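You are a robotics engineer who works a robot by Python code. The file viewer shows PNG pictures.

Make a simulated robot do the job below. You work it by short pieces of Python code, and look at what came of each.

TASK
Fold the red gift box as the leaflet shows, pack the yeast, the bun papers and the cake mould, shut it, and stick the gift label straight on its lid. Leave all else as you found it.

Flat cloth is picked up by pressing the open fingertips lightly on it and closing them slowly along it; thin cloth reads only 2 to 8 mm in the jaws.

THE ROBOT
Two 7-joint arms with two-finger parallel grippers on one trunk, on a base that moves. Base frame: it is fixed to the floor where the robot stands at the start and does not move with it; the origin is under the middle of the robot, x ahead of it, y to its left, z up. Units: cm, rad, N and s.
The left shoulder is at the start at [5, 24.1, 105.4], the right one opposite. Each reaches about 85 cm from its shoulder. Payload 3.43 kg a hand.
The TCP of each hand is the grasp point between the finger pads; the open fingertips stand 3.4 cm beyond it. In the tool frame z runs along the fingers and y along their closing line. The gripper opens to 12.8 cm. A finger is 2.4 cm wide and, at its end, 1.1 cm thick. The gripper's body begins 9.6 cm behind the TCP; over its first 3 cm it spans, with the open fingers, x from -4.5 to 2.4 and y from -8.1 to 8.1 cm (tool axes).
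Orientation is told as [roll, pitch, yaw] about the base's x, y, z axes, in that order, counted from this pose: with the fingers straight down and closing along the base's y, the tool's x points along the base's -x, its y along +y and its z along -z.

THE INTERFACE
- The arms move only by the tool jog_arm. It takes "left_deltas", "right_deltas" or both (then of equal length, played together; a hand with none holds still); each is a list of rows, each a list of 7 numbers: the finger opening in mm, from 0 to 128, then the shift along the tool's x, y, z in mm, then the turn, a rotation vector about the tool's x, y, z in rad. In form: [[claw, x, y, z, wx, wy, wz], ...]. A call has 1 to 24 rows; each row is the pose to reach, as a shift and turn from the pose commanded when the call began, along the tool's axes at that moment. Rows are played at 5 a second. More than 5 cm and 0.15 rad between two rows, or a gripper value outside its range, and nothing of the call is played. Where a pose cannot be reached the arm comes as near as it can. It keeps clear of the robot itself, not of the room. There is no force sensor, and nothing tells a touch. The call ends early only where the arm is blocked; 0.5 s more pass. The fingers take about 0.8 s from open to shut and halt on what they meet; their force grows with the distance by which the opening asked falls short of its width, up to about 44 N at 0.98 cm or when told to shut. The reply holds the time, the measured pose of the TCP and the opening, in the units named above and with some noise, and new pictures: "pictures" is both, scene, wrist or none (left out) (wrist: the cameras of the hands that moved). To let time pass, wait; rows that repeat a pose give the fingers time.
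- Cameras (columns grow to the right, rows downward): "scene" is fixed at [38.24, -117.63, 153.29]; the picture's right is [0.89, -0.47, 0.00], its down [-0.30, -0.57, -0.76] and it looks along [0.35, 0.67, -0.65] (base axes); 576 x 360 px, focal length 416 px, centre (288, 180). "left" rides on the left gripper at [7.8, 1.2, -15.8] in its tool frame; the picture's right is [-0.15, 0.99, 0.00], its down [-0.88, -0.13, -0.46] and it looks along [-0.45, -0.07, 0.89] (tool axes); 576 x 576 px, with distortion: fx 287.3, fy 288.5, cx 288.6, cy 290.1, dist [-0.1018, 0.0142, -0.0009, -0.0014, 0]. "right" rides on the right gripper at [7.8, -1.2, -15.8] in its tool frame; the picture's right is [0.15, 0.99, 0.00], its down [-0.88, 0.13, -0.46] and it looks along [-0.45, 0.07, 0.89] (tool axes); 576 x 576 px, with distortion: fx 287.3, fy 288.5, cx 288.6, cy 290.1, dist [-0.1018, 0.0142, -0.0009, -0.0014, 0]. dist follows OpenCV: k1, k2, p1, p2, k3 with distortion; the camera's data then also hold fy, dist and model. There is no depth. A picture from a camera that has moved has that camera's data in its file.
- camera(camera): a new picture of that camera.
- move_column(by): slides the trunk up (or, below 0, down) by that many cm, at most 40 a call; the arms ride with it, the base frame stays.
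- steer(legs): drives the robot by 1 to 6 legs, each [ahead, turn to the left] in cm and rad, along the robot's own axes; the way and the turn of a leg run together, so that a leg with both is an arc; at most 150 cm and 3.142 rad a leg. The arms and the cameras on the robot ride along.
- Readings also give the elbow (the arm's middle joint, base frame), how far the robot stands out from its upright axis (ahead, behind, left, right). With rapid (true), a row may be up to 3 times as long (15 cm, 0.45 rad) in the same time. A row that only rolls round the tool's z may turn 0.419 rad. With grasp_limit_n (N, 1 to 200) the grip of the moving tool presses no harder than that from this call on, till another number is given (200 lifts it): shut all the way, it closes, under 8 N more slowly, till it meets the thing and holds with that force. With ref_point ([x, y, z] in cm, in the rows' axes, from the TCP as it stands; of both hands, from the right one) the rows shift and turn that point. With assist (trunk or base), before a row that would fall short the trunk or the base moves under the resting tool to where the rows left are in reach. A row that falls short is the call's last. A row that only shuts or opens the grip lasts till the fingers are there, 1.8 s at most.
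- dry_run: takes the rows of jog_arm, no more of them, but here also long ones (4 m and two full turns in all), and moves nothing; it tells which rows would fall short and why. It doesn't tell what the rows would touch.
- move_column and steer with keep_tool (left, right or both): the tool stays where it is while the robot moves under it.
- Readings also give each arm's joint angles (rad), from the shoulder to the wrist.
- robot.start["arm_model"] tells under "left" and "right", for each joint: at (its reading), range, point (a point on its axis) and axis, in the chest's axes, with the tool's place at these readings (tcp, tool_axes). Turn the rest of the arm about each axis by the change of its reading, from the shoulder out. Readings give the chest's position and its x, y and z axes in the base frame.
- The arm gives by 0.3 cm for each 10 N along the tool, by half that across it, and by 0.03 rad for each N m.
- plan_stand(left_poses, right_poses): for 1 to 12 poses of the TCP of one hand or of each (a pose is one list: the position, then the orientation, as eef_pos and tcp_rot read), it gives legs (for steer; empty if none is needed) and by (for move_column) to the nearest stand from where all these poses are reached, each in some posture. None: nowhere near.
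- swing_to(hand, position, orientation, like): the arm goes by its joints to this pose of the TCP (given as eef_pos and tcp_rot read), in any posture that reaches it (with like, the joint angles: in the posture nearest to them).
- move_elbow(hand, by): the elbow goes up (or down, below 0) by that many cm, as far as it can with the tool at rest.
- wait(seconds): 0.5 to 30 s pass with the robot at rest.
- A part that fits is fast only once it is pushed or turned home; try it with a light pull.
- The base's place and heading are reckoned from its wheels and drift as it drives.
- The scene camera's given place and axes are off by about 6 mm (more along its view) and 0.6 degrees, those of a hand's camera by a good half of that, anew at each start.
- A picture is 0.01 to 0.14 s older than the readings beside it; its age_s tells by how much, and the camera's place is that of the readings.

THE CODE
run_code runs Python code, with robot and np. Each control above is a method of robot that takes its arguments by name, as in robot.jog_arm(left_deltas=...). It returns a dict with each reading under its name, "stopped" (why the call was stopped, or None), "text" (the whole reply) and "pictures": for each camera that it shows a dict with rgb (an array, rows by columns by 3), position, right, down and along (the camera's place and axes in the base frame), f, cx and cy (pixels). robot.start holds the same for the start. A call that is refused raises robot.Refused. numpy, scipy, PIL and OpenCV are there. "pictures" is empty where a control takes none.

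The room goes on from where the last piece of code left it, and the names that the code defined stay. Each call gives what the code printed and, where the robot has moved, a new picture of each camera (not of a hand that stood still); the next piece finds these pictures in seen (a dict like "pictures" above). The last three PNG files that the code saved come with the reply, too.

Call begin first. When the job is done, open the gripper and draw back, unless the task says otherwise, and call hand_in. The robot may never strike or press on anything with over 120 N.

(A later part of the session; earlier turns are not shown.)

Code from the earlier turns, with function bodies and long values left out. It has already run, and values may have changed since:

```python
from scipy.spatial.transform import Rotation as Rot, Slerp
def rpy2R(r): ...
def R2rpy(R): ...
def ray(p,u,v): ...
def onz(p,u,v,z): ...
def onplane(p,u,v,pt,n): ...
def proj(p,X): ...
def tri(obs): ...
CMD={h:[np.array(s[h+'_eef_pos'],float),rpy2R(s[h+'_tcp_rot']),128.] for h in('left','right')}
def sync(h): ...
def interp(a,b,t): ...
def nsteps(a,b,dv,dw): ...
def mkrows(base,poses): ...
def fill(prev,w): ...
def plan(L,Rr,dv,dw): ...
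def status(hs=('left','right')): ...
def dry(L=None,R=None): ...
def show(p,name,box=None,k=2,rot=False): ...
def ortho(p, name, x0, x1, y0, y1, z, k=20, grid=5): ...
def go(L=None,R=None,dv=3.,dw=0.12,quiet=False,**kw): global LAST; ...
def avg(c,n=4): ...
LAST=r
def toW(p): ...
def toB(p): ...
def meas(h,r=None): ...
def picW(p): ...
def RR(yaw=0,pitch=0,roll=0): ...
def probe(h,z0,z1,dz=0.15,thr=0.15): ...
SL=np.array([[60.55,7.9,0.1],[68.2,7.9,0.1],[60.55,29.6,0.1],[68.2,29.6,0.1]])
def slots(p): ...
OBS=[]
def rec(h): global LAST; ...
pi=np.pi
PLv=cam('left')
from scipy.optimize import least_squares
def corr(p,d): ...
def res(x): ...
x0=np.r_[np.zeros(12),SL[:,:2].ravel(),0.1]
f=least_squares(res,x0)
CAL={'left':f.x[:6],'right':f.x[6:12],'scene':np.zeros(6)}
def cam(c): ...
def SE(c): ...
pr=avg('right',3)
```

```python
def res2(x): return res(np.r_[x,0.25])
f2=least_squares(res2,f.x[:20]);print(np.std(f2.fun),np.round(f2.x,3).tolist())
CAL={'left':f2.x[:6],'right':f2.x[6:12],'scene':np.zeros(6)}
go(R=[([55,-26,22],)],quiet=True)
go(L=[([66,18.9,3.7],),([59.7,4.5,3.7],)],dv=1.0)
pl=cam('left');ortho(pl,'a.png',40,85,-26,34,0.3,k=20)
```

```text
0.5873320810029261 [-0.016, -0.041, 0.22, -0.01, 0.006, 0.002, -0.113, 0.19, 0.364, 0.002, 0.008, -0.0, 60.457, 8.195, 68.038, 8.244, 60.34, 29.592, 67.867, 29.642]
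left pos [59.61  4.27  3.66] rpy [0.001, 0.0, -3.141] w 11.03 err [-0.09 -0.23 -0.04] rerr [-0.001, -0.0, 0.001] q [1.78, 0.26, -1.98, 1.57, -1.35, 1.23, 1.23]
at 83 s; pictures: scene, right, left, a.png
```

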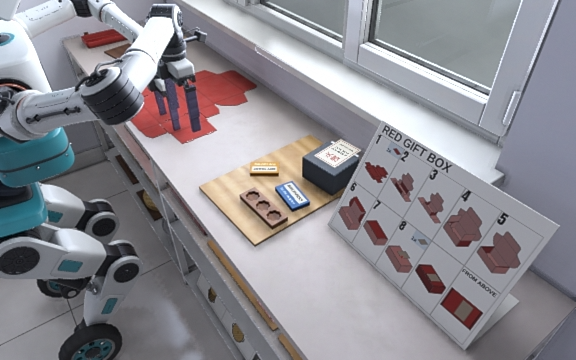

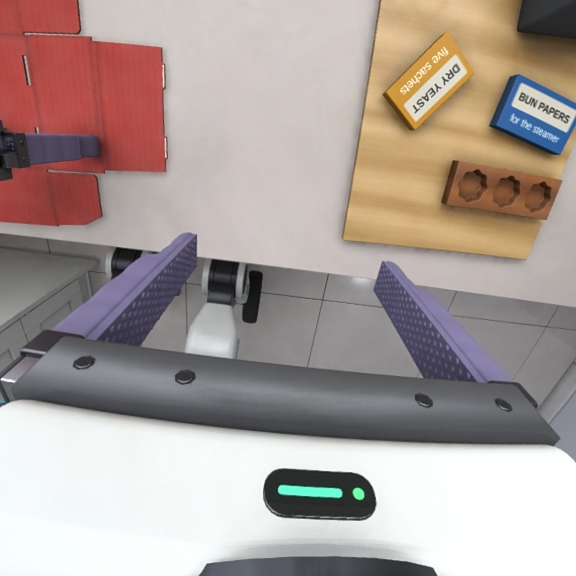

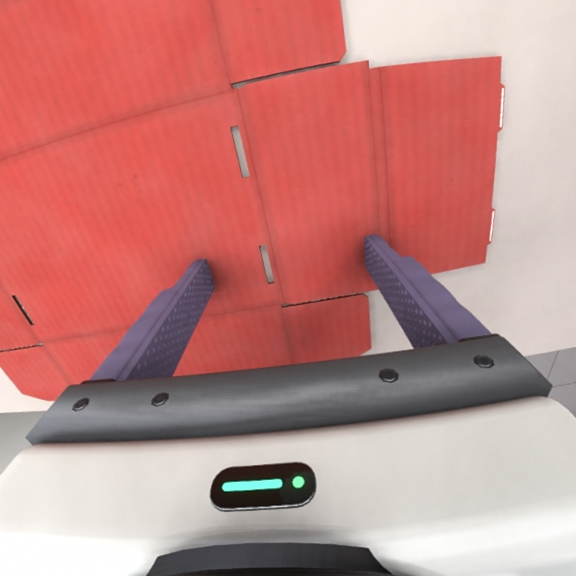

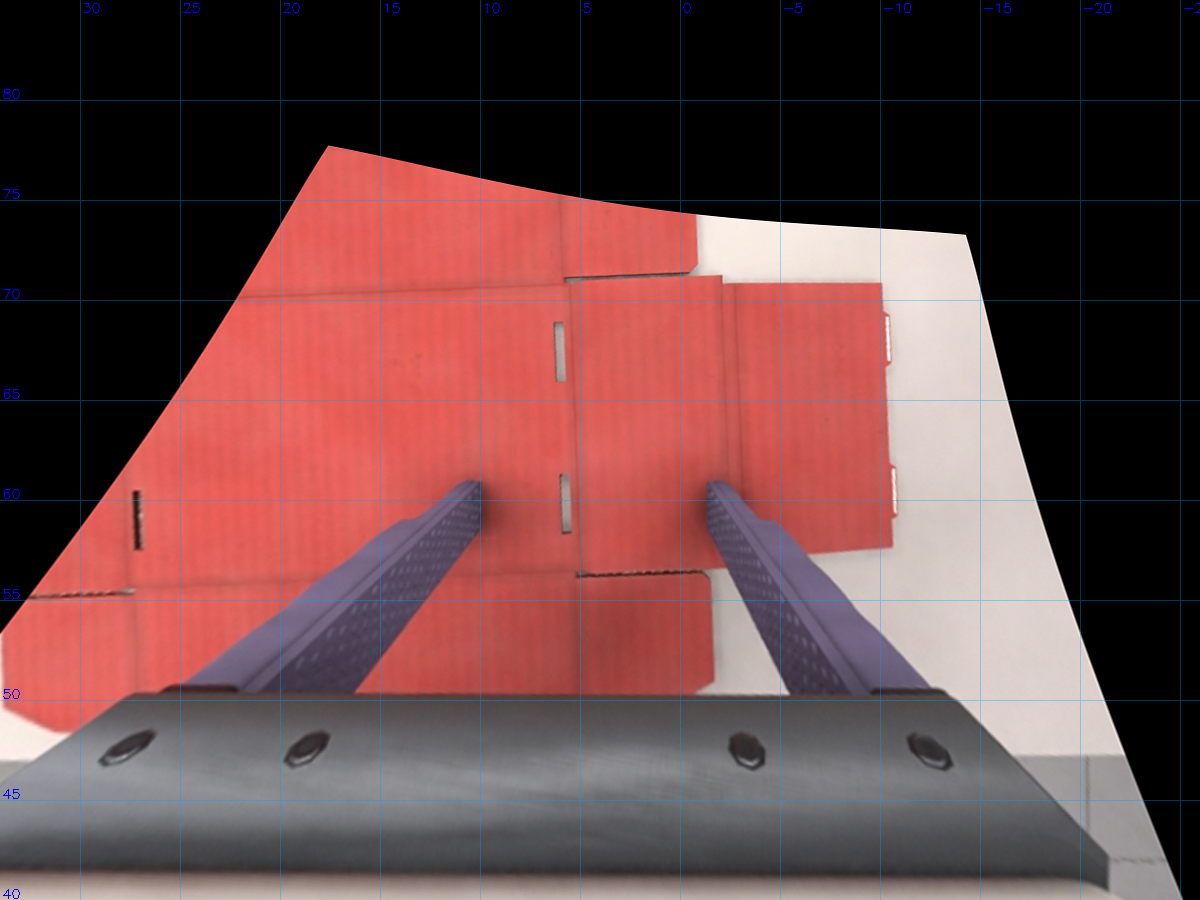

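```python
def settle(*hs):
    global LAST
    LAST=robot.wait(seconds=0.5)
    for h in hs: sync(h)
go(L=[([59.7,4.5,6],),([65,16.3,6],)],quiet=True);settle('left');status(['left'])
go(L=[([65,16.3,4.5],RR(pi))],dv=1);
go(L=[([65,16.3,3.3],)],dv=0.4)
go(L=[([64,13.3,3.3],)],dv=0.5)
pl=cam('left');ortho(pl,'a.png',45,80,-16,34,0.3,k=20)
```

```text
left pos [65.34 16.06  6.1 ] rpy [0.008, 0.001, -3.137] w 11.02 err [0. 0. 0.] rerr [0.0, 0.0, 0.0] q [1.82, 0.52, -1.99, 1.49, -1.32, 1.29, 0.9]
left pos [64.7  16.45  4.36] rpy [-0.004, -0.002, 3.136] w 11.02 err [-0.3   0.15 -0.14] rerr [0.004, 0.002, -0.005] q [1.79, 0.52, -2.01, 1.51, -1.35, 1.26, 0.91]
left pos [64.86 16.32  3.71] rpy [0.0, 0.0, 3.134] w 10.99 err [-0.14  0.02  0.41] rerr [0.0, -0.0, -0.007] q [1.78, 0.52, -2.01, 1.5, -1.36, 1.25, 0.91]
left pos [63.87 13.43  3.77] rpy [-0.002, 0.002, 3.139] w 10.99 err [-0.13  0.13  0.47] rerr [0.002, -0.002, -0.002] q [1.78, 0.46, -2.0, 1.52, -1.36, 1.25, 0.99]
at 88 s; pictures: scene, left, a.png
```

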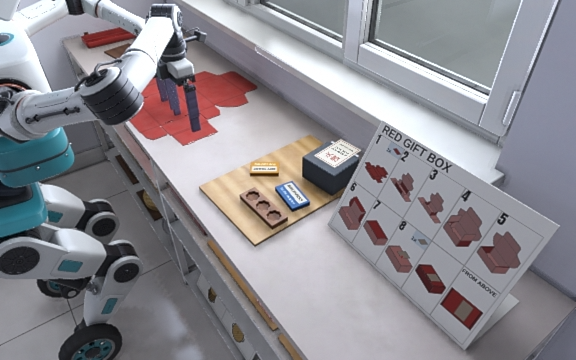

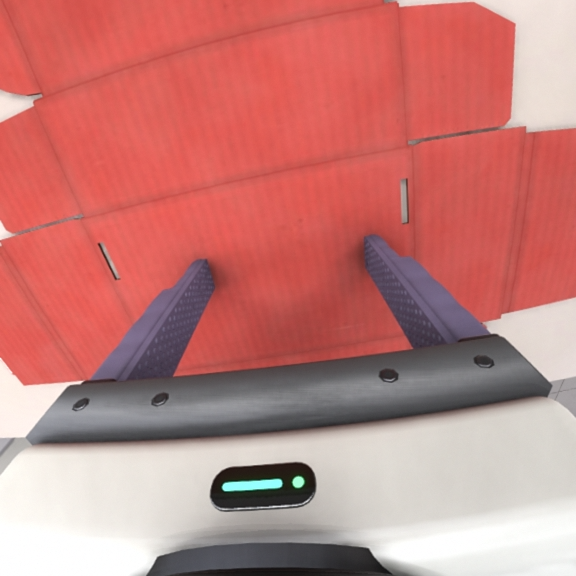

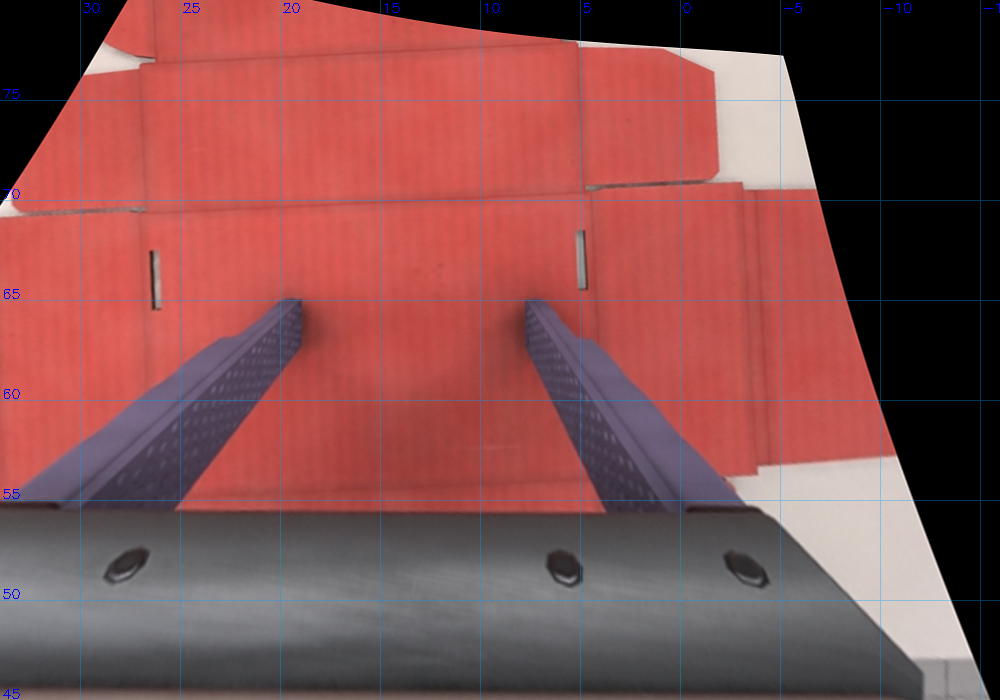

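```python
go(R=[([48,-15,14],RR(-pi/2),0),([45,7,8],RR(0))])
settle('right')
pr=cam('right');ortho(pr,'a.png',40,66,-12,30,0.3,k=28)
```

```text
right pos [45.1   6.98  7.81] rpy [0.0, -0.005, 0.004] w 0.0 err [ 0.1  -0.02 -0.19] rerr [0.0, -0.005, 0.004] q [1.71, 0.01, -1.69, 1.81, -1.46, 1.42, -1.37]
at 95 s; pictures: scene, right, a.png
```

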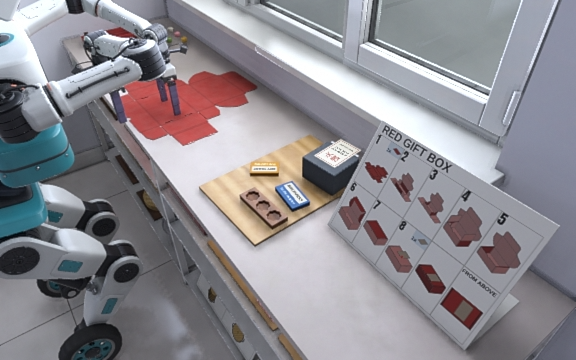

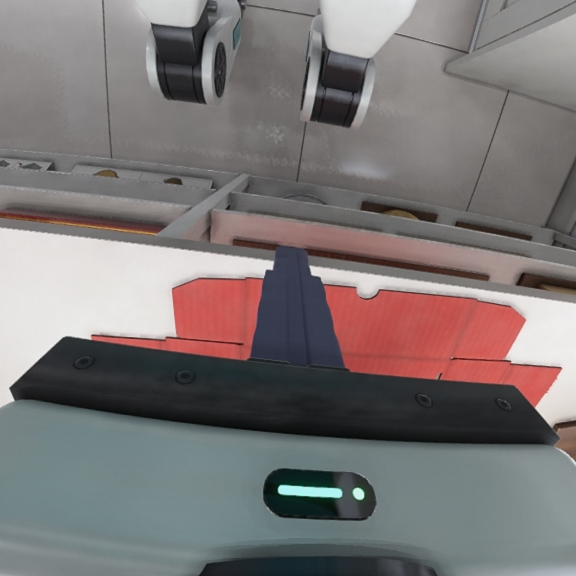

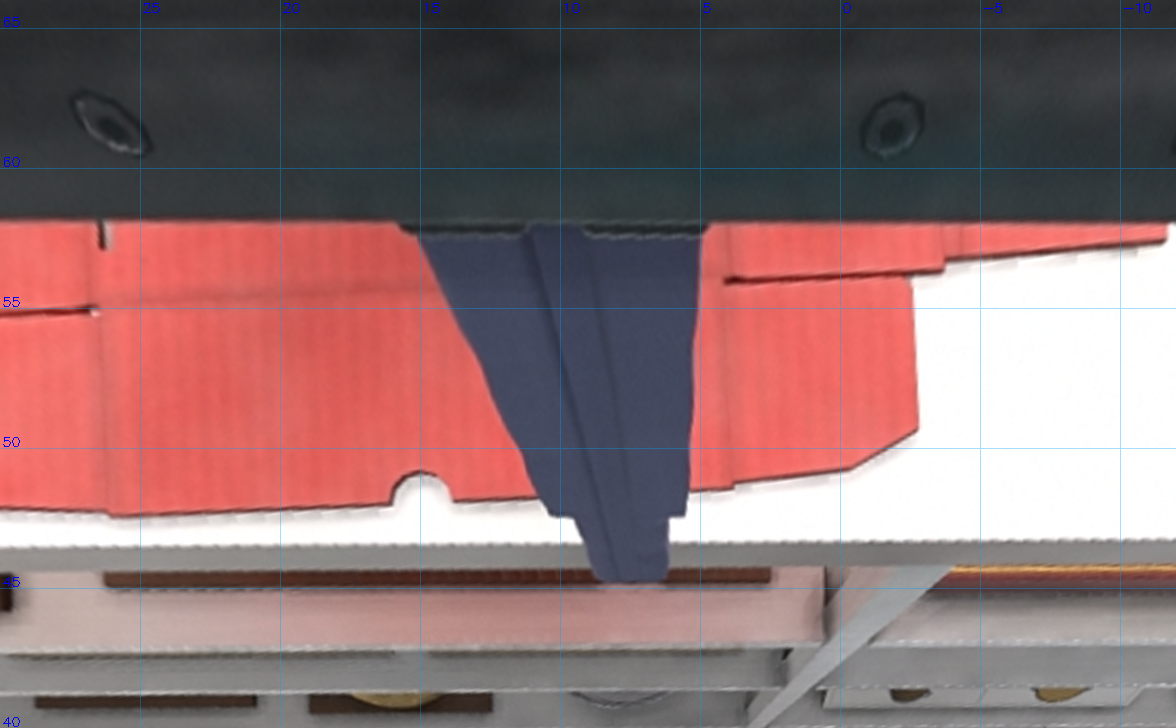

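```python
BOX=np.array([62.9,15.3,0.043])
def Bp(x,y,h):
    c,s_=np.cos(BOX[2]),np.sin(BOX[2]);return np.array([BOX[0]+c*x-s_*y,BOX[1]+s_*x+c*y,h])
def Bl(p):
    c,s_=np.cos(BOX[2]),np.sin(BOX[2]);d=np.array(p)[:2]-BOX[:2];return np.array([c*d[0]+s_*d[1],-s_*d[0]+c*d[1],p[2]])
def BR(yaw=0,pitch=0,roll=0): return RR(yaw+BOX[2],pitch,roll)
print(Bl([48.35,9,0]))
go(R=[(Bp(-16.6,-6,4.0),BR(0))],dv=1.5)
go(R=[(Bp(-16.6,-6,3.38),)],dv=0.3)
go(R=[(Bp(-15.75,-6,3.40),)],dv=0.25)
status(['left'])
```

```text
[-14.81  -5.67   0.  ]
right pos [46.6   8.69  3.99] rpy [-0.003, 0.006, 0.044] w 0.0 err [ 0.02  0.1  -0.01] rerr [-0.003, 0.006, 0.001] q [1.64, -0.05, -1.75, 1.68, -1.52, 1.38, -1.47]
right pos [46.46  8.63  3.4 ] rpy [-0.001, 0.004, 0.042] w 0.0 err [-0.12  0.03  0.02] rerr [-0.001, 0.004, -0.001] q [1.63, -0.05, -1.76, 1.68, -1.52, 1.37, -1.47]
right pos [47.24  8.54  3.4 ] rpy [-0.001, 0.008, 0.045] w 0.0 err [-0.18 -0.09 -0.  ] rerr [-0.001, 0.008, 0.002] q [1.63, -0.04, -1.76, 1.66, -1.52, 1.37, -1.5]
left pos [63.87 13.41  3.76] rpy [0.0, 0.004, 3.139] w 10.99 err [-0.13  0.11  0.46] rerr [-0.0, -0.004, -0.002] q [1.79, 0.45, -2.03, 1.52, -1.35, 1.23, 0.98]
at 98 s; pictures: scene, right
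```

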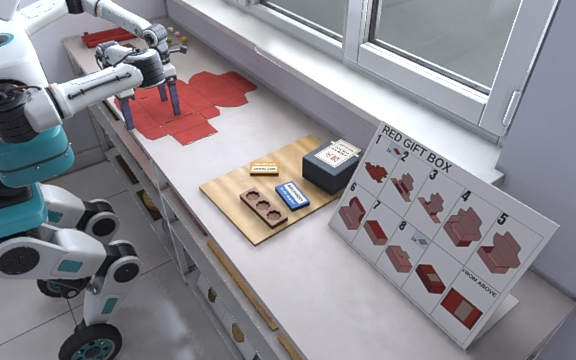

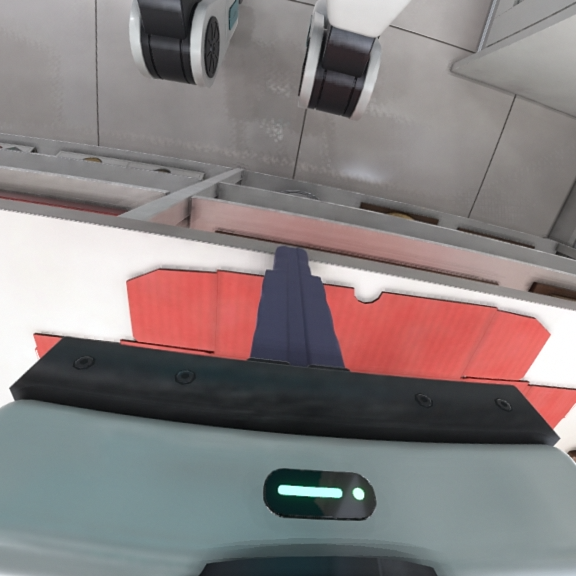

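```python
for x in (-15.6,-15.45,-15.3):
    go(R=[(Bp(x,-6,3.42),)],dv=0.25)
status(['left'])
```

```text
right pos [47.25  8.54  3.4 ] rpy [-0.0, 0.012, 0.045] w 0.0 err [-0.32 -0.1  -0.02] rerr [-0.001, 0.012, 0.002] q [1.63, -0.04, -1.76, 1.66, -1.52, 1.38, -1.5]
right pos [47.34  8.59  3.53] rpy [-0.003, 0.014, 0.046] w 0.0 err [-0.38 -0.05  0.11] rerr [-0.004, 0.014, 0.003] q [1.62, -0.04, -1.76, 1.65, -1.51, 1.38, -1.51]
right pos [47.36  8.6   3.53] rpy [-0.004, 0.016, 0.048] w 0.0 err [-0.51 -0.05  0.11] rerr [-0.005, 0.016, 0.005] q [1.62, -0.04, -1.76, 1.64, -1.51, 1.38, -1.52]
left pos [63.98 13.19  3.74] rpy [-0.001, 0.007, 3.139] w 10.99 err [-0.02 -0.11  0.44] rerr [0.001, -0.007, -0.002] q [1.79, 0.45, -2.03, 1.52, -1.35, 1.23, 0.99]
at 99 s; pictures: scene
```

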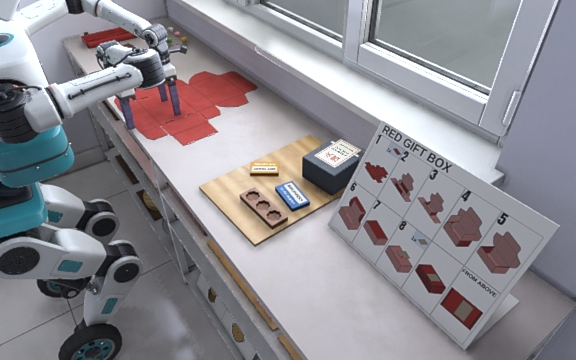

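```python
D=np.deg2rad
go(R=[(Bp(-15.3+7.5*(1-np.cos(D(t))),-6,3.42+7.5*np.sin(D(t))),) for t in np.arange(2,36,2.5)],dv=0.5)
status(['left'])
```

```text
right pos [49.32  8.53  7.65] rpy [-0.005, 0.004, 0.042] w 0.0 err [ 0.13 -0.18 -0.02] rerr [-0.005, 0.004, -0.001] q [1.69, -0.04, -1.7, 1.61, -1.45, 1.43, -1.56]
left pos [63.96 13.    3.71] rpy [-0.001, 0.007, 3.137] w 10.99 err [-0.04 -0.3   0.41] rerr [0.001, -0.007, -0.004] q [1.78, 0.44, -2.03, 1.52, -1.35, 1.22, 0.99]
at 102 s; pictures: scene, right
```

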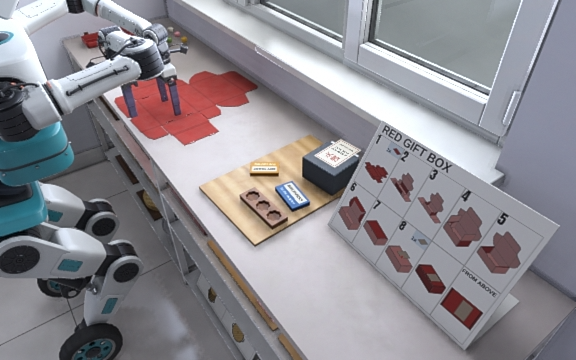

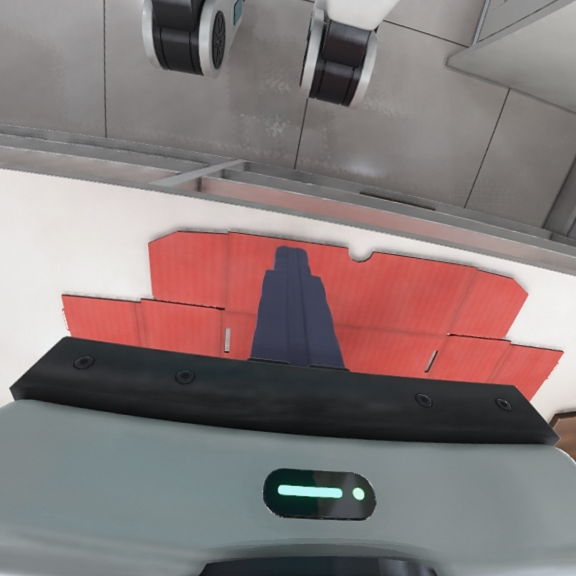

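```python
go(R=[([46,0,14],),([52,-22,16],RR(-pi/2))],quiet=True)
go(L=[([64,13.3,9],)],quiet=True)
go(L=[(Bp(9.4,20.5,8),BR(1.5*pi),0)]);settle('left')
pl=cam('left');ortho(pl,'a.png',48,88,5,48,0.3,k=24)
```

```text
left pos [71.18 36.35  7.99] rpy [0.002, 0.001, -1.535] w 0.0 err [-0.23  0.16 -0.01] rerr [0.001, -0.002, -0.007] q [1.85, 0.7, -2.13, 1.09, -1.2, 1.34, 1.9]
at 111 s; pictures: scene, right, left, a.png
```

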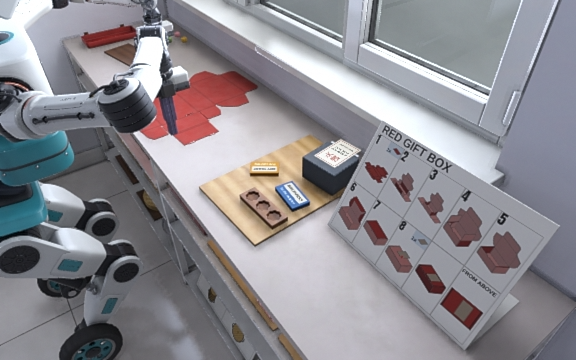

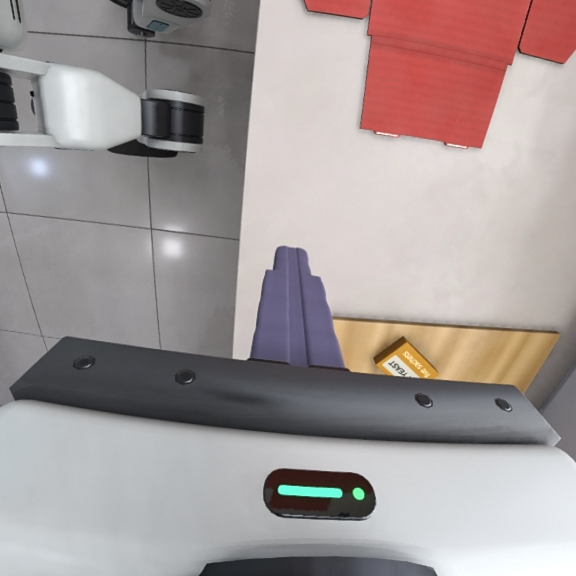

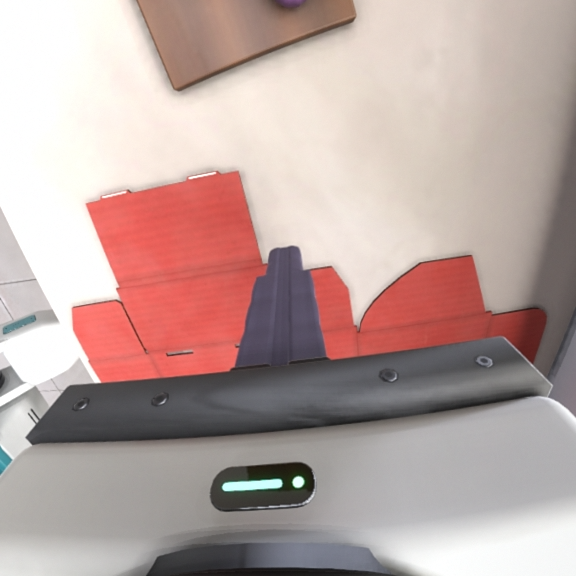

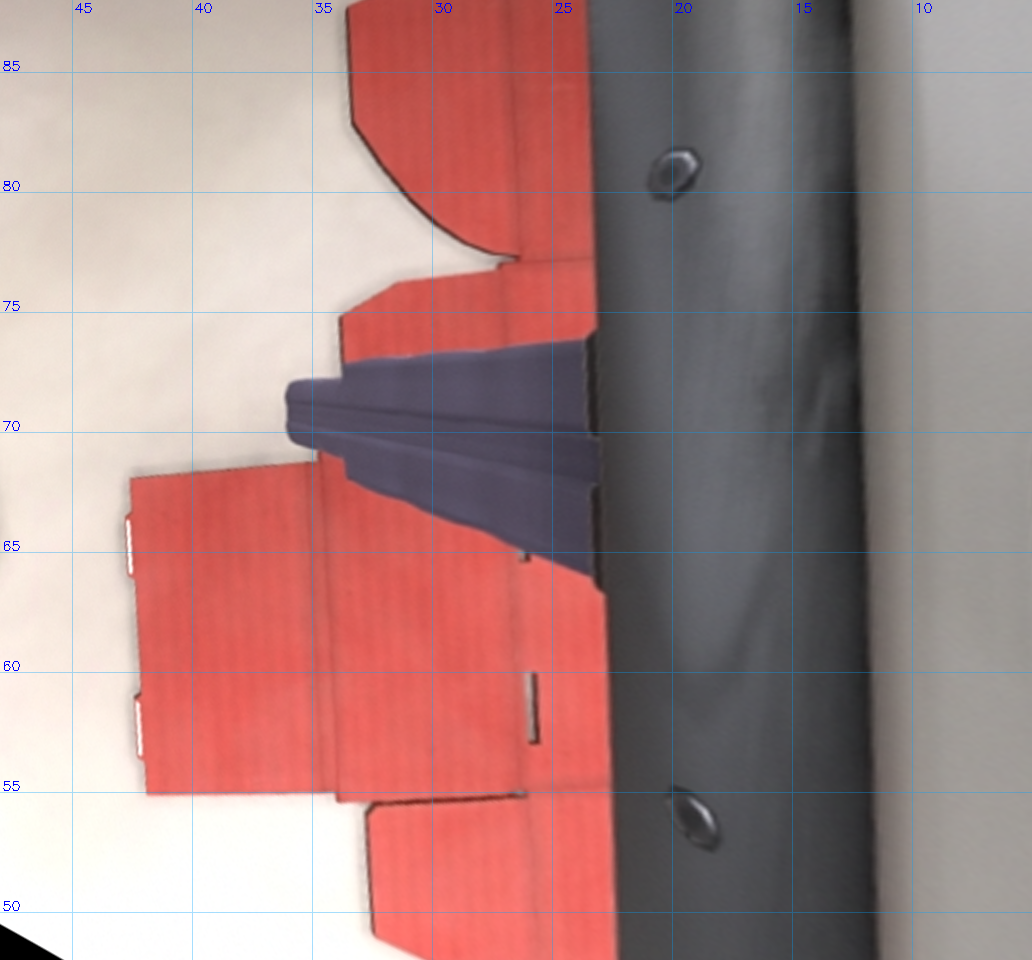

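```python
go(L=[([71.4,36.2,4.5],RR(1.5*pi))],dv=1.5,quiet=True)
probe('left',3.8,3.0,0.1,0.12)
z=CMD['left'][0][2]+0.05
go(L=[([71.4,36.2,z],),([71.4,30,z],)],dv=0.8)
pl=cam('left');ortho(pl,'a.png',48,88,5,48,0.3,k=24)
```

```text
3.80 3.77 -0.03 | 3.70 3.69 -0.01 | 3.60 3.50 -0.10 | 3.50 3.46 -0.04 | 3.40 3.46 0.06 | 3.30 3.46 0.16 | left pos [71.19 29.93  3.42] rpy [-0.002, 0.0, -1.567] w 0.0 err [-0.21 -0.07  0.07] rerr [-0.0, 0.002, 0.004] q [1.78, 0.6, -2.15, 1.13, -1.2, 1.24, 2.0]
at 117 s; pictures: scene, left, a.png
```

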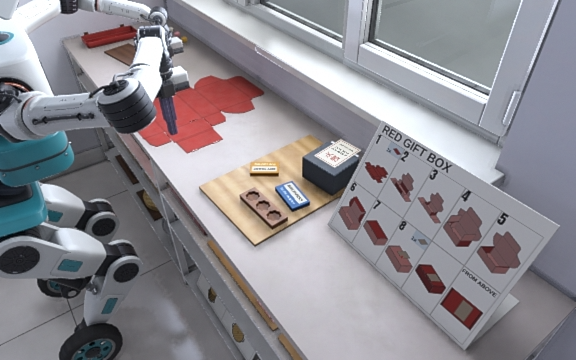

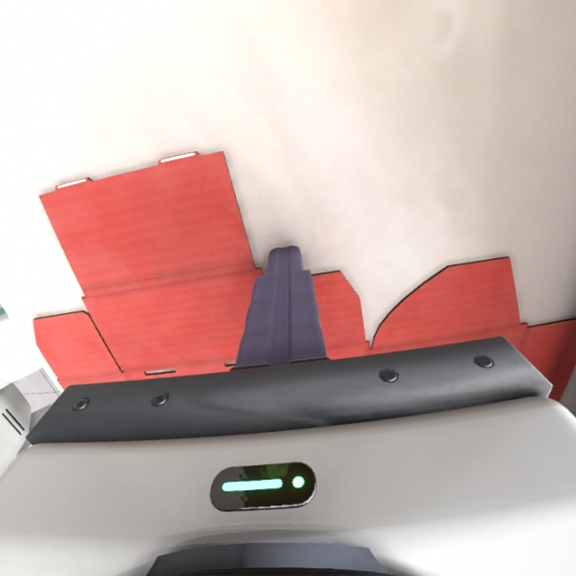

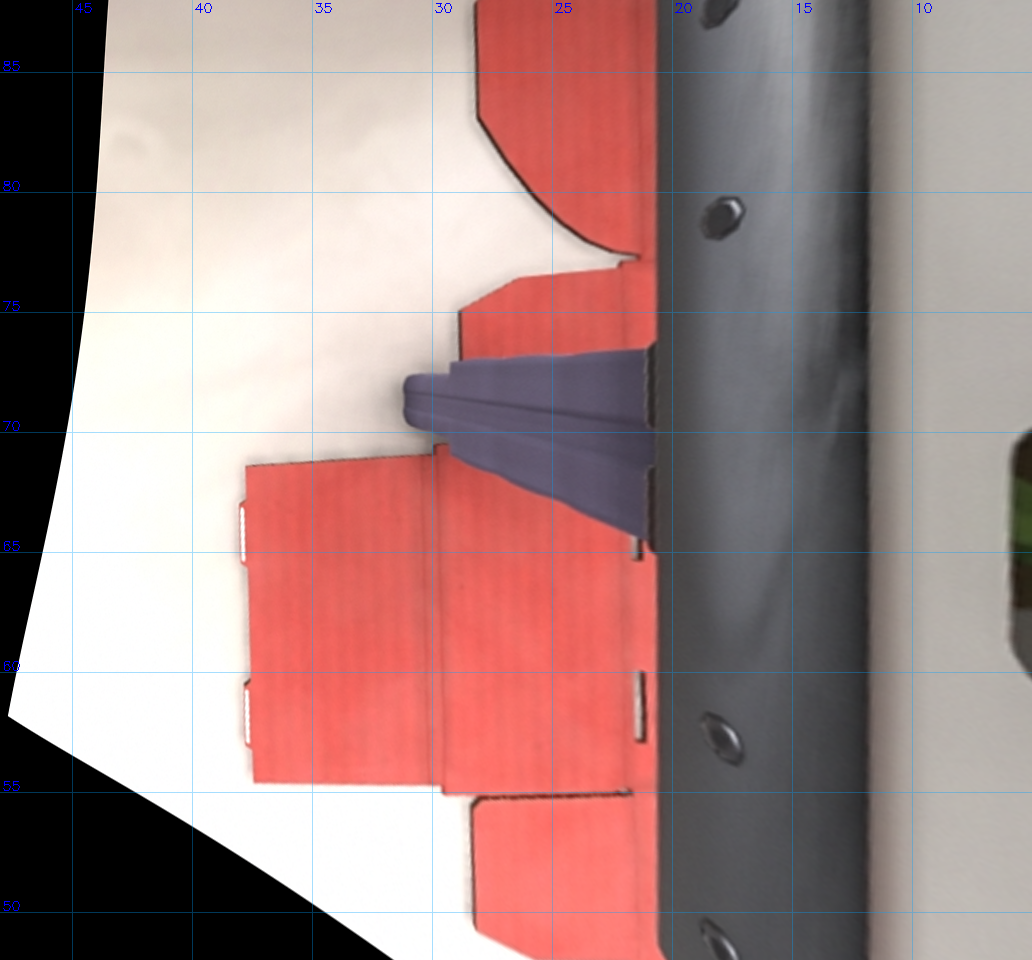

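```python
go(L=[([71.4,21.5,z],),([71.4,22.2,z],),([71.4,22.2,7],)],dv=0.8,quiet=True)
go(L=[([72,24,7],RR(pi))],R=[([72,-19.5,7],RR(-pi))]);settle('left','right')
pl=cam('left');pr=cam('right');ortho(pl,'a.png',48,88,0,35,0.3,k=20);ortho(pr,'b.png',48,88,-35,0,0.3,k=20)
```

```text
left pos [72.02 23.7   6.91] rpy [-0.002, -0.004, -3.14] w 0.0 err [ 0.02 -0.3  -0.09] rerr [0.002, 0.004, 0.002] q [1.76, 0.51, -1.97, 1.12, -1.28, 1.37, 0.55]
right pos [ 72.07 -19.47   7.03] rpy [0.006, -0.004, -3.139] w 0.0 err [0.07 0.03 0.03] rerr [-0.006, 0.004, 0.003] q [1.71, 0.42, -1.88, 1.1, -1.34, 1.41, 0.63]
at 125 s; pictures: scene, right, left, a.png, b.png
```

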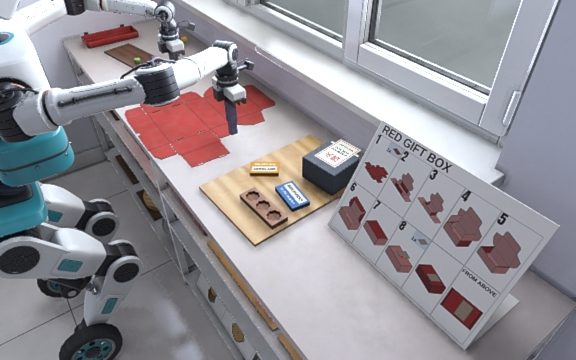

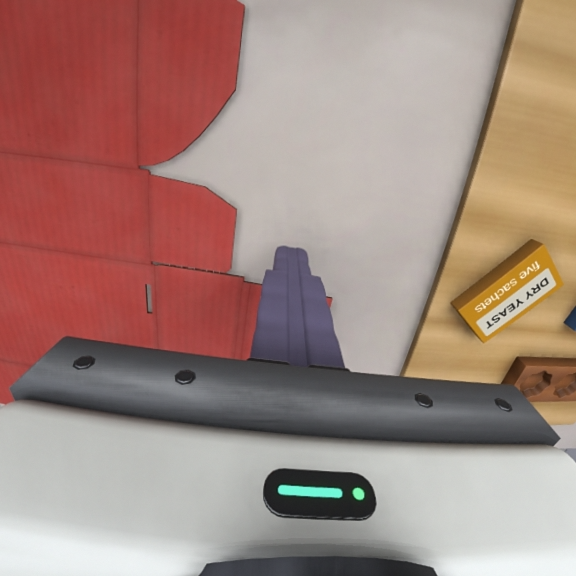

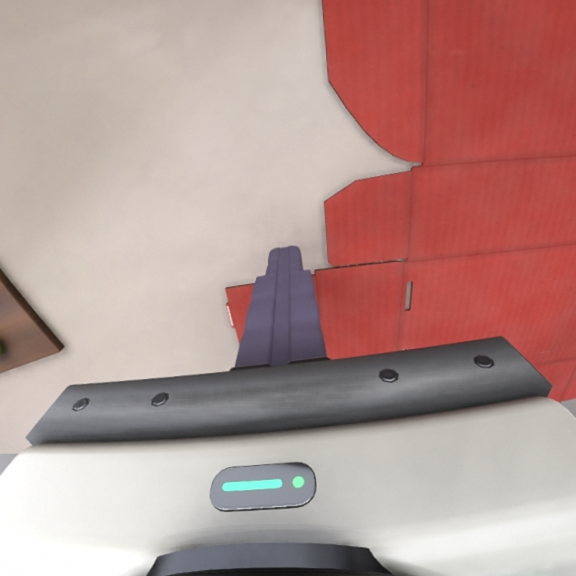

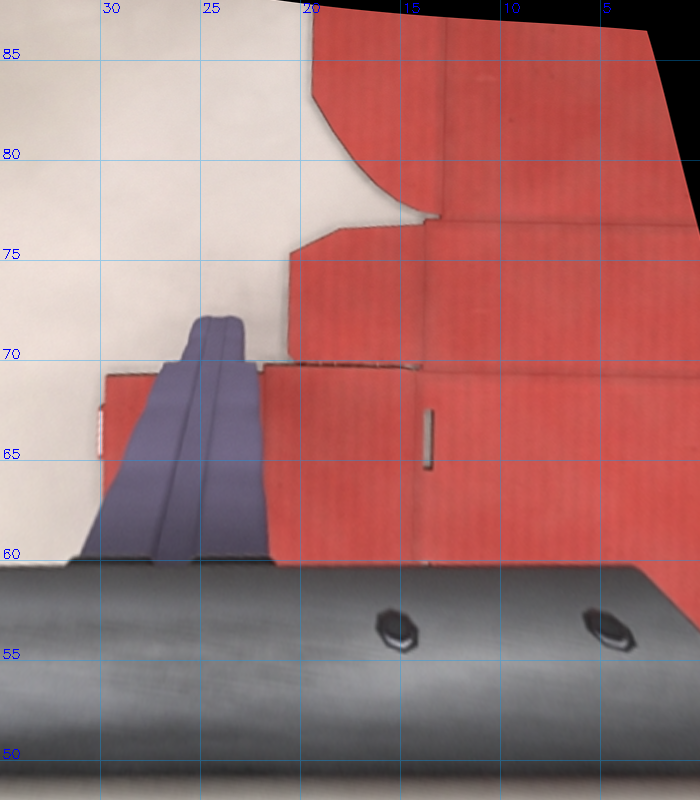

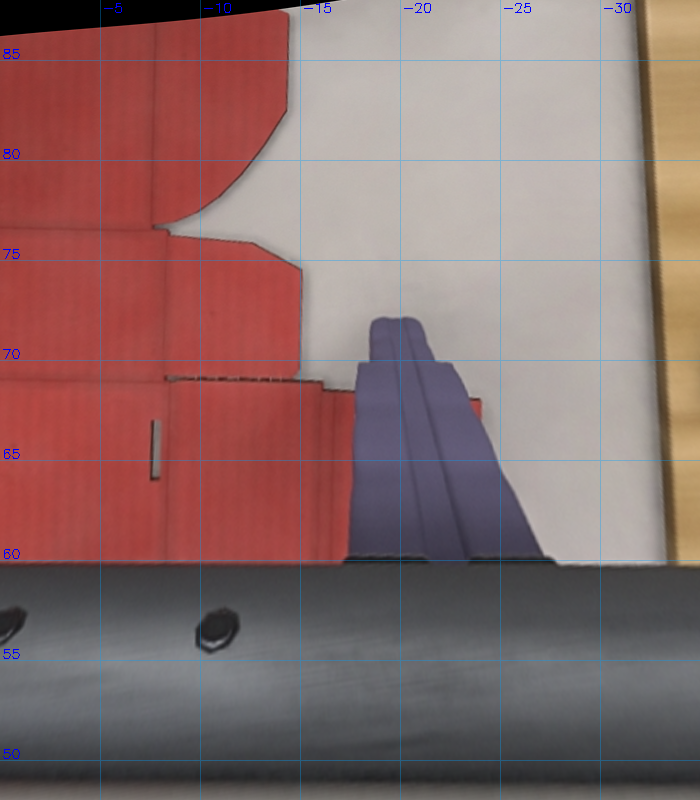

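```python
go(L=[([71.5,24.6,4.2],RR(pi))],R=[([71.5,-18.8,4.2],RR(-pi))],dv=1.5,quiet=True)
go(L=[([71.5,24.6,3.38],)],R=[([71.5,-18.8,3.38],)],dv=0.3)
go(L=[([63.8,24.6,3.38],)],R=[([63.8,-18.8,3.38],)],dv=0.8)
go(L=[([64.5,24.6,3.5],),([64.5,24.6,8],),([58,22,16],)],R=[([64.5,-18.8,3.5],),([64.5,-18.8,8],),([58,-16,16],)],quiet=True);settle('left','right')
pl=cam('left');pr=cam('right');ortho(pl,'a.png',38,88,-10,35,0.3,k=20);ortho(pr,'b.png',38,88,-35,10,0.3,k=20)
```

```text
left pos [71.59 24.82  3.41] rpy [0.0, -0.001, -3.14] w 0.0 err [0.09 0.22 0.03] rerr [-0.0, 0.001, 0.002] q [1.72, 0.53, -2.02, 1.14, -1.29, 1.29, 0.55]
right pos [ 71.41 -18.79   3.5 ] rpy [-0.005, -0.006, 3.138] w 0.0 err [-0.09  0.01  0.12] rerr [0.005, 0.006, -0.003] q [1.65, 0.43, -1.9, 1.12, -1.36, 1.35, 0.66]
left pos [63.81 24.71  3.37] rpy [0.0, 0.001, -3.137] w 0.0 err [ 0.01  0.11 -0.01] rerr [0.0, -0.001, 0.005] q [1.8, 0.73, -2.06, 1.59, -1.4, 1.24, 0.79]
right pos [ 63.85 -18.72   3.45] rpy [-0.006, -0.003, 3.138] w 0.0 err [0.05 0.08 0.07] rerr [0.006, 0.003, -0.003] q [1.74, 0.61, -1.96, 1.56, -1.42, 1.28, 0.91]
at 132 s; pictures: scene, right, left, a.png, b.png
```

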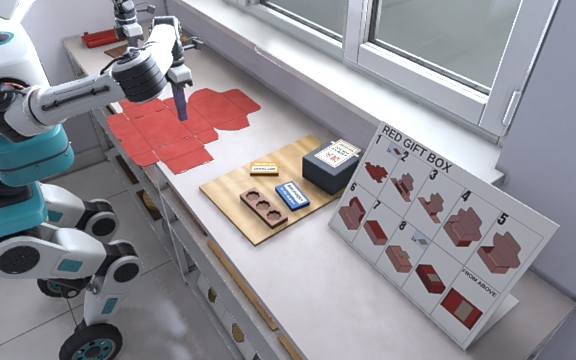

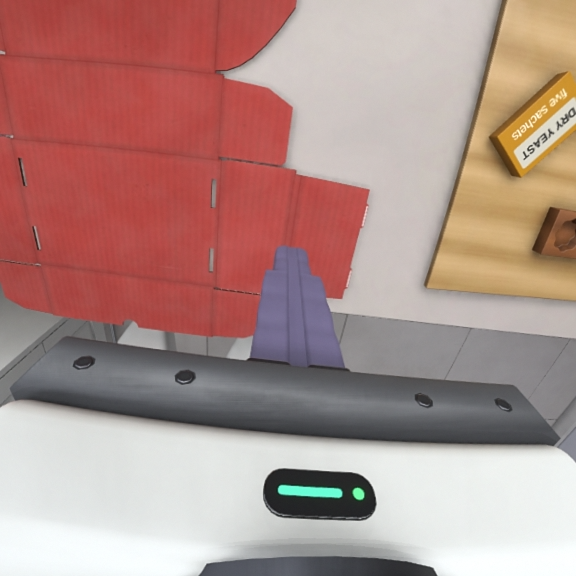

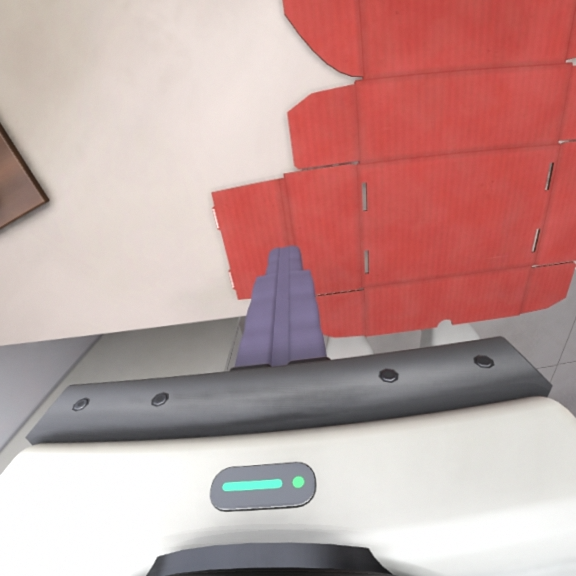

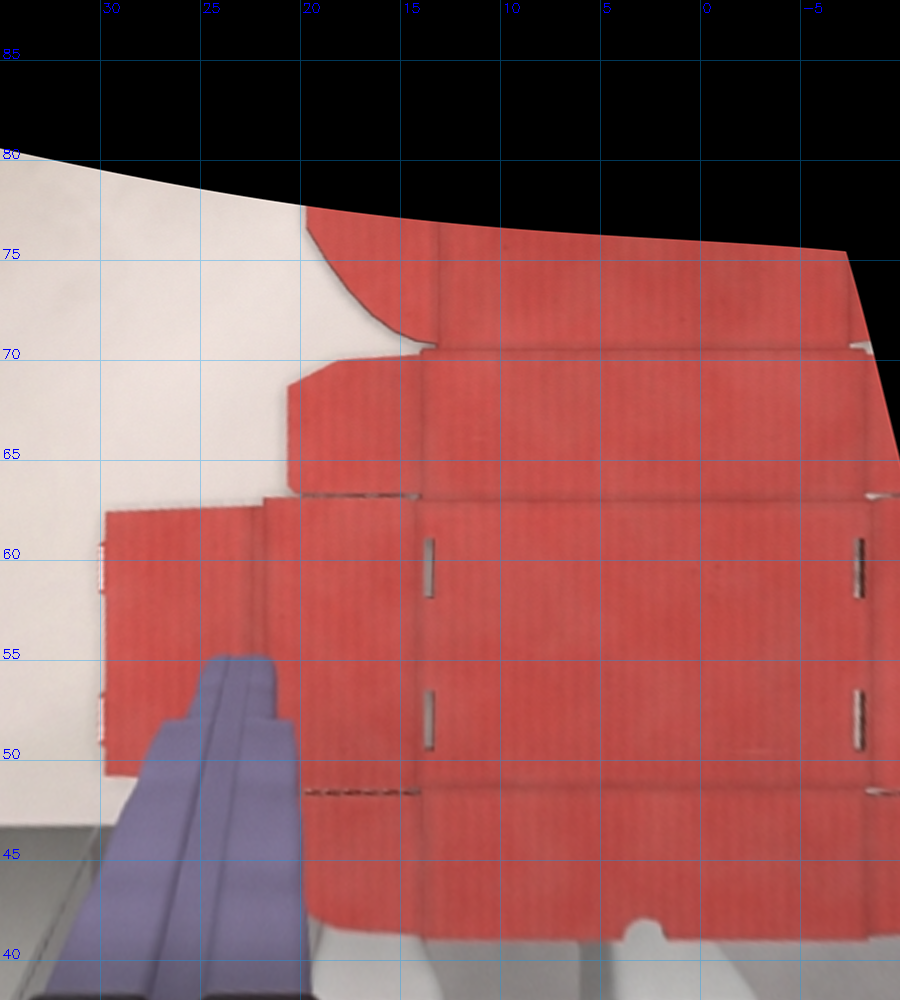

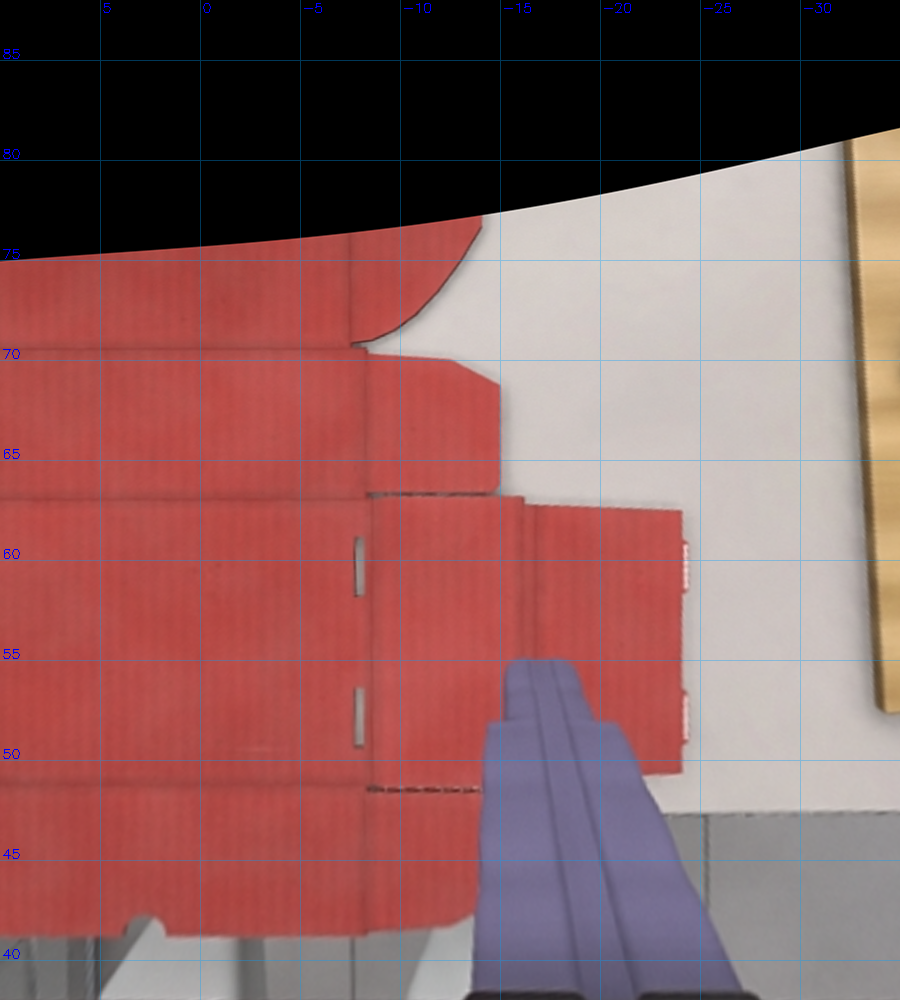

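```python
BOX=np.array([55.85,2.8,0.0])
def Rz_(z,x):
    z=np.array(z,float);z/=np.linalg.norm(z);x=np.array(x,float);x=x-z*(x@z);x/=np.linalg.norm(x);return np.stack([x,np.cross(z,x),z],1)
def tip(p,R,off=(0,0,3.4)): return np.array(p,float)-R@np.array(off,float)
for tilt,az in [(30,0),(45,0),(45,30),(45,45),(60,50)]:
    R=RR(-pi+D(az),D(tilt))
    print(tilt,az,end=': ');dry(R=[([45,-12,12],RR(-pi)),(tip([40,-4,-1],R),R),(tip([43,-4,-1],R),R)])
```

```text
30 0: right hand would fall short: row 2, 3 (row 2: the arm would meet the robot's body; short by 3.9 cm and 0.14 rad; no clear posture reaches the last pose from here; it does with the base -10.0 cm ahead and 0.0 to the left; it does with the tool turned by [-0.175, 0.157, -0.087] rad about the base axes; with assist the robot looks for a place from which the rows are in reach)
45 0: right hand would fall short: row 2, 3 (row 2: joint 4 at its end (1 is at the shoulder); short by 8.8 cm and 0.471 rad; no clear posture reaches the last pose from here; it does with the base -10.0 cm ahead and 0.0 to the left; it does with the tool turned by [-0.297, 0.332, -0.262] rad about the base axes; with assist the robot looks for a place from which the rows are in reach)
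45 30: right hand would fall short: row 2, 3 (row 2: joint 4 at its end (1 is at the shoulder); short by 9.7 cm and 0.628 rad; no clear posture reaches the last pose from here; it does with the base -10.0 cm ahead and 0.0 to the left; it does with the tool turned by [0.297, 0.227, 0.367] rad about the base axes; with assist the robot looks for a place from which the rows are in reach)
45 45: right hand would fall short: row 2, 3 (row 2: joint 4 at its end (1 is at the shoulder); short by 9.5 cm and 0.75 rad; the last pose is in reach with the trunk moved by 5.0 cm; with assist the robot looks for a place from which the rows are in reach)
60 50: right hand would fall short: row 2, 3 (row 2: joint 4 at its end (1 is at the shoulder); short by 10.9 cm and 1.012 rad; the last pose is in reach with the trunk moved by 5.0 cm; with assist the robot looks for a place from which the rows are in reach)
at 132 s; pictures: scene
```

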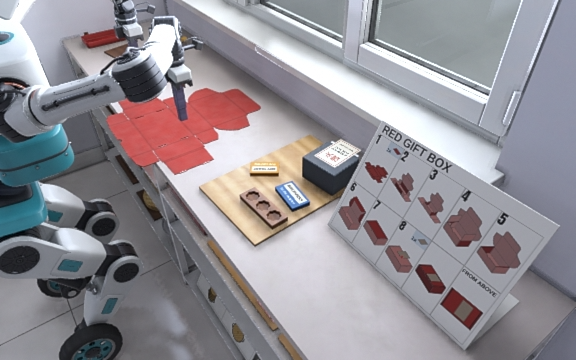

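```python
def drive(legs,**kw):
    global LAST
    r=robot.steer(legs=legs,**kw);LAST=r
    print(r['stopped'],r['robot x, y, heading'],toW(r['robot x, y, heading'][:2]+[0])[:2])
    LAST=robot.wait(seconds=1.0);sync('left');sync('right')
drive([[-10,0]])
go(L=[([58,12,14],RR(pi),50)],R=[([48,-18,14],RR(-pi),0)]);settle('left','right')
def findbox(p,z=0.25,verbose=True):
    global SL
    loc=np.array([[-3.78,-10.7],[3.78,-10.7],[-3.78,10.7],[3.78,10.7]])
    SL=np.array([Bp(x,y,0.1) for x,y in loc]);o=slots(p)
    pts=np.array([onz(p,*uv,z)[:2] for i,uv,c in o]);l=loc[[i for i,_,_ in o]]
    if verbose: print('slots',[i for i,_,_ in o],pts.tolist() and np.round(pts,2).tolist())
    if len(o)<2: return None
    a=l-l.mean(0);b=pts-pts.mean(0);th=np.arctan2((a[:,0]*b[:,1]-a[:,1]*b[:,0]).sum(),(a*b).sum())
    c,s_=np.cos(th),np.sin(th);t=pts.mean(0)-np.array([[c,-s_],[s_,c]])@l.mean(0)
    return np.array([t[0],t[1],th])
pl=cam('left');b=findbox(pl);print(np.round(b,3).tolist());BOX=b
for tilt,az in [(30,0),(45,0),(45,30)]:
    R=RR(-pi+D(az),D(tilt))
    print(tilt,az,end=': ');dry(R=[([42,-12,12],RR(-pi)),(tip([39,-4,-1],R),R),(tip([43,-4,-1],R),R)])
```

```text
None [3.51, 0.02, 0.12] [ 3.49 -0.42]
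left pos [57.86 11.9  13.96] rpy [-0.002, -0.002, -3.141] w 5.01 err [-0.14 -0.1  -0.04] rerr [0.002, 0.002, 0.001] q [1.89, 0.36, -1.91, 1.28, -1.22, 1.46, 0.85]
right pos [ 47.95 -17.96  13.98] rpy [0.001, 0.002, -3.139] w 0.0 err [-0.05  0.04 -0.02] rerr [-0.001, -0.002, 0.003] q [1.94, 0.71, -1.85, 1.82, -1.31, 1.47, 1.05]
slots [0, 1, 2, 3] [[51.91, -7.83], [59.51, -7.8], [51.97, 13.55], [59.53, 13.56]]
[55.73, 2.872, -0.001]
30 0: every row is in reach
45 0: right hand would fall short: row 2 (row 2: the arm would meet the robot's body; short by 0.3 cm and 0.017 rad; another posture of the arm reaches the last pose; with assist the robot looks for a place from which the rows are in reach)
45 30: right hand would fall short: row 2, 3 (row 2: joint 4 at its end (1 is at the shoulder); short by 2.5 cm and 0.175 rad; another posture of the arm reaches the last pose; with assist the robot looks for a place from which the rows are in reach)
at 136 s; pictures: scene, right, left
```

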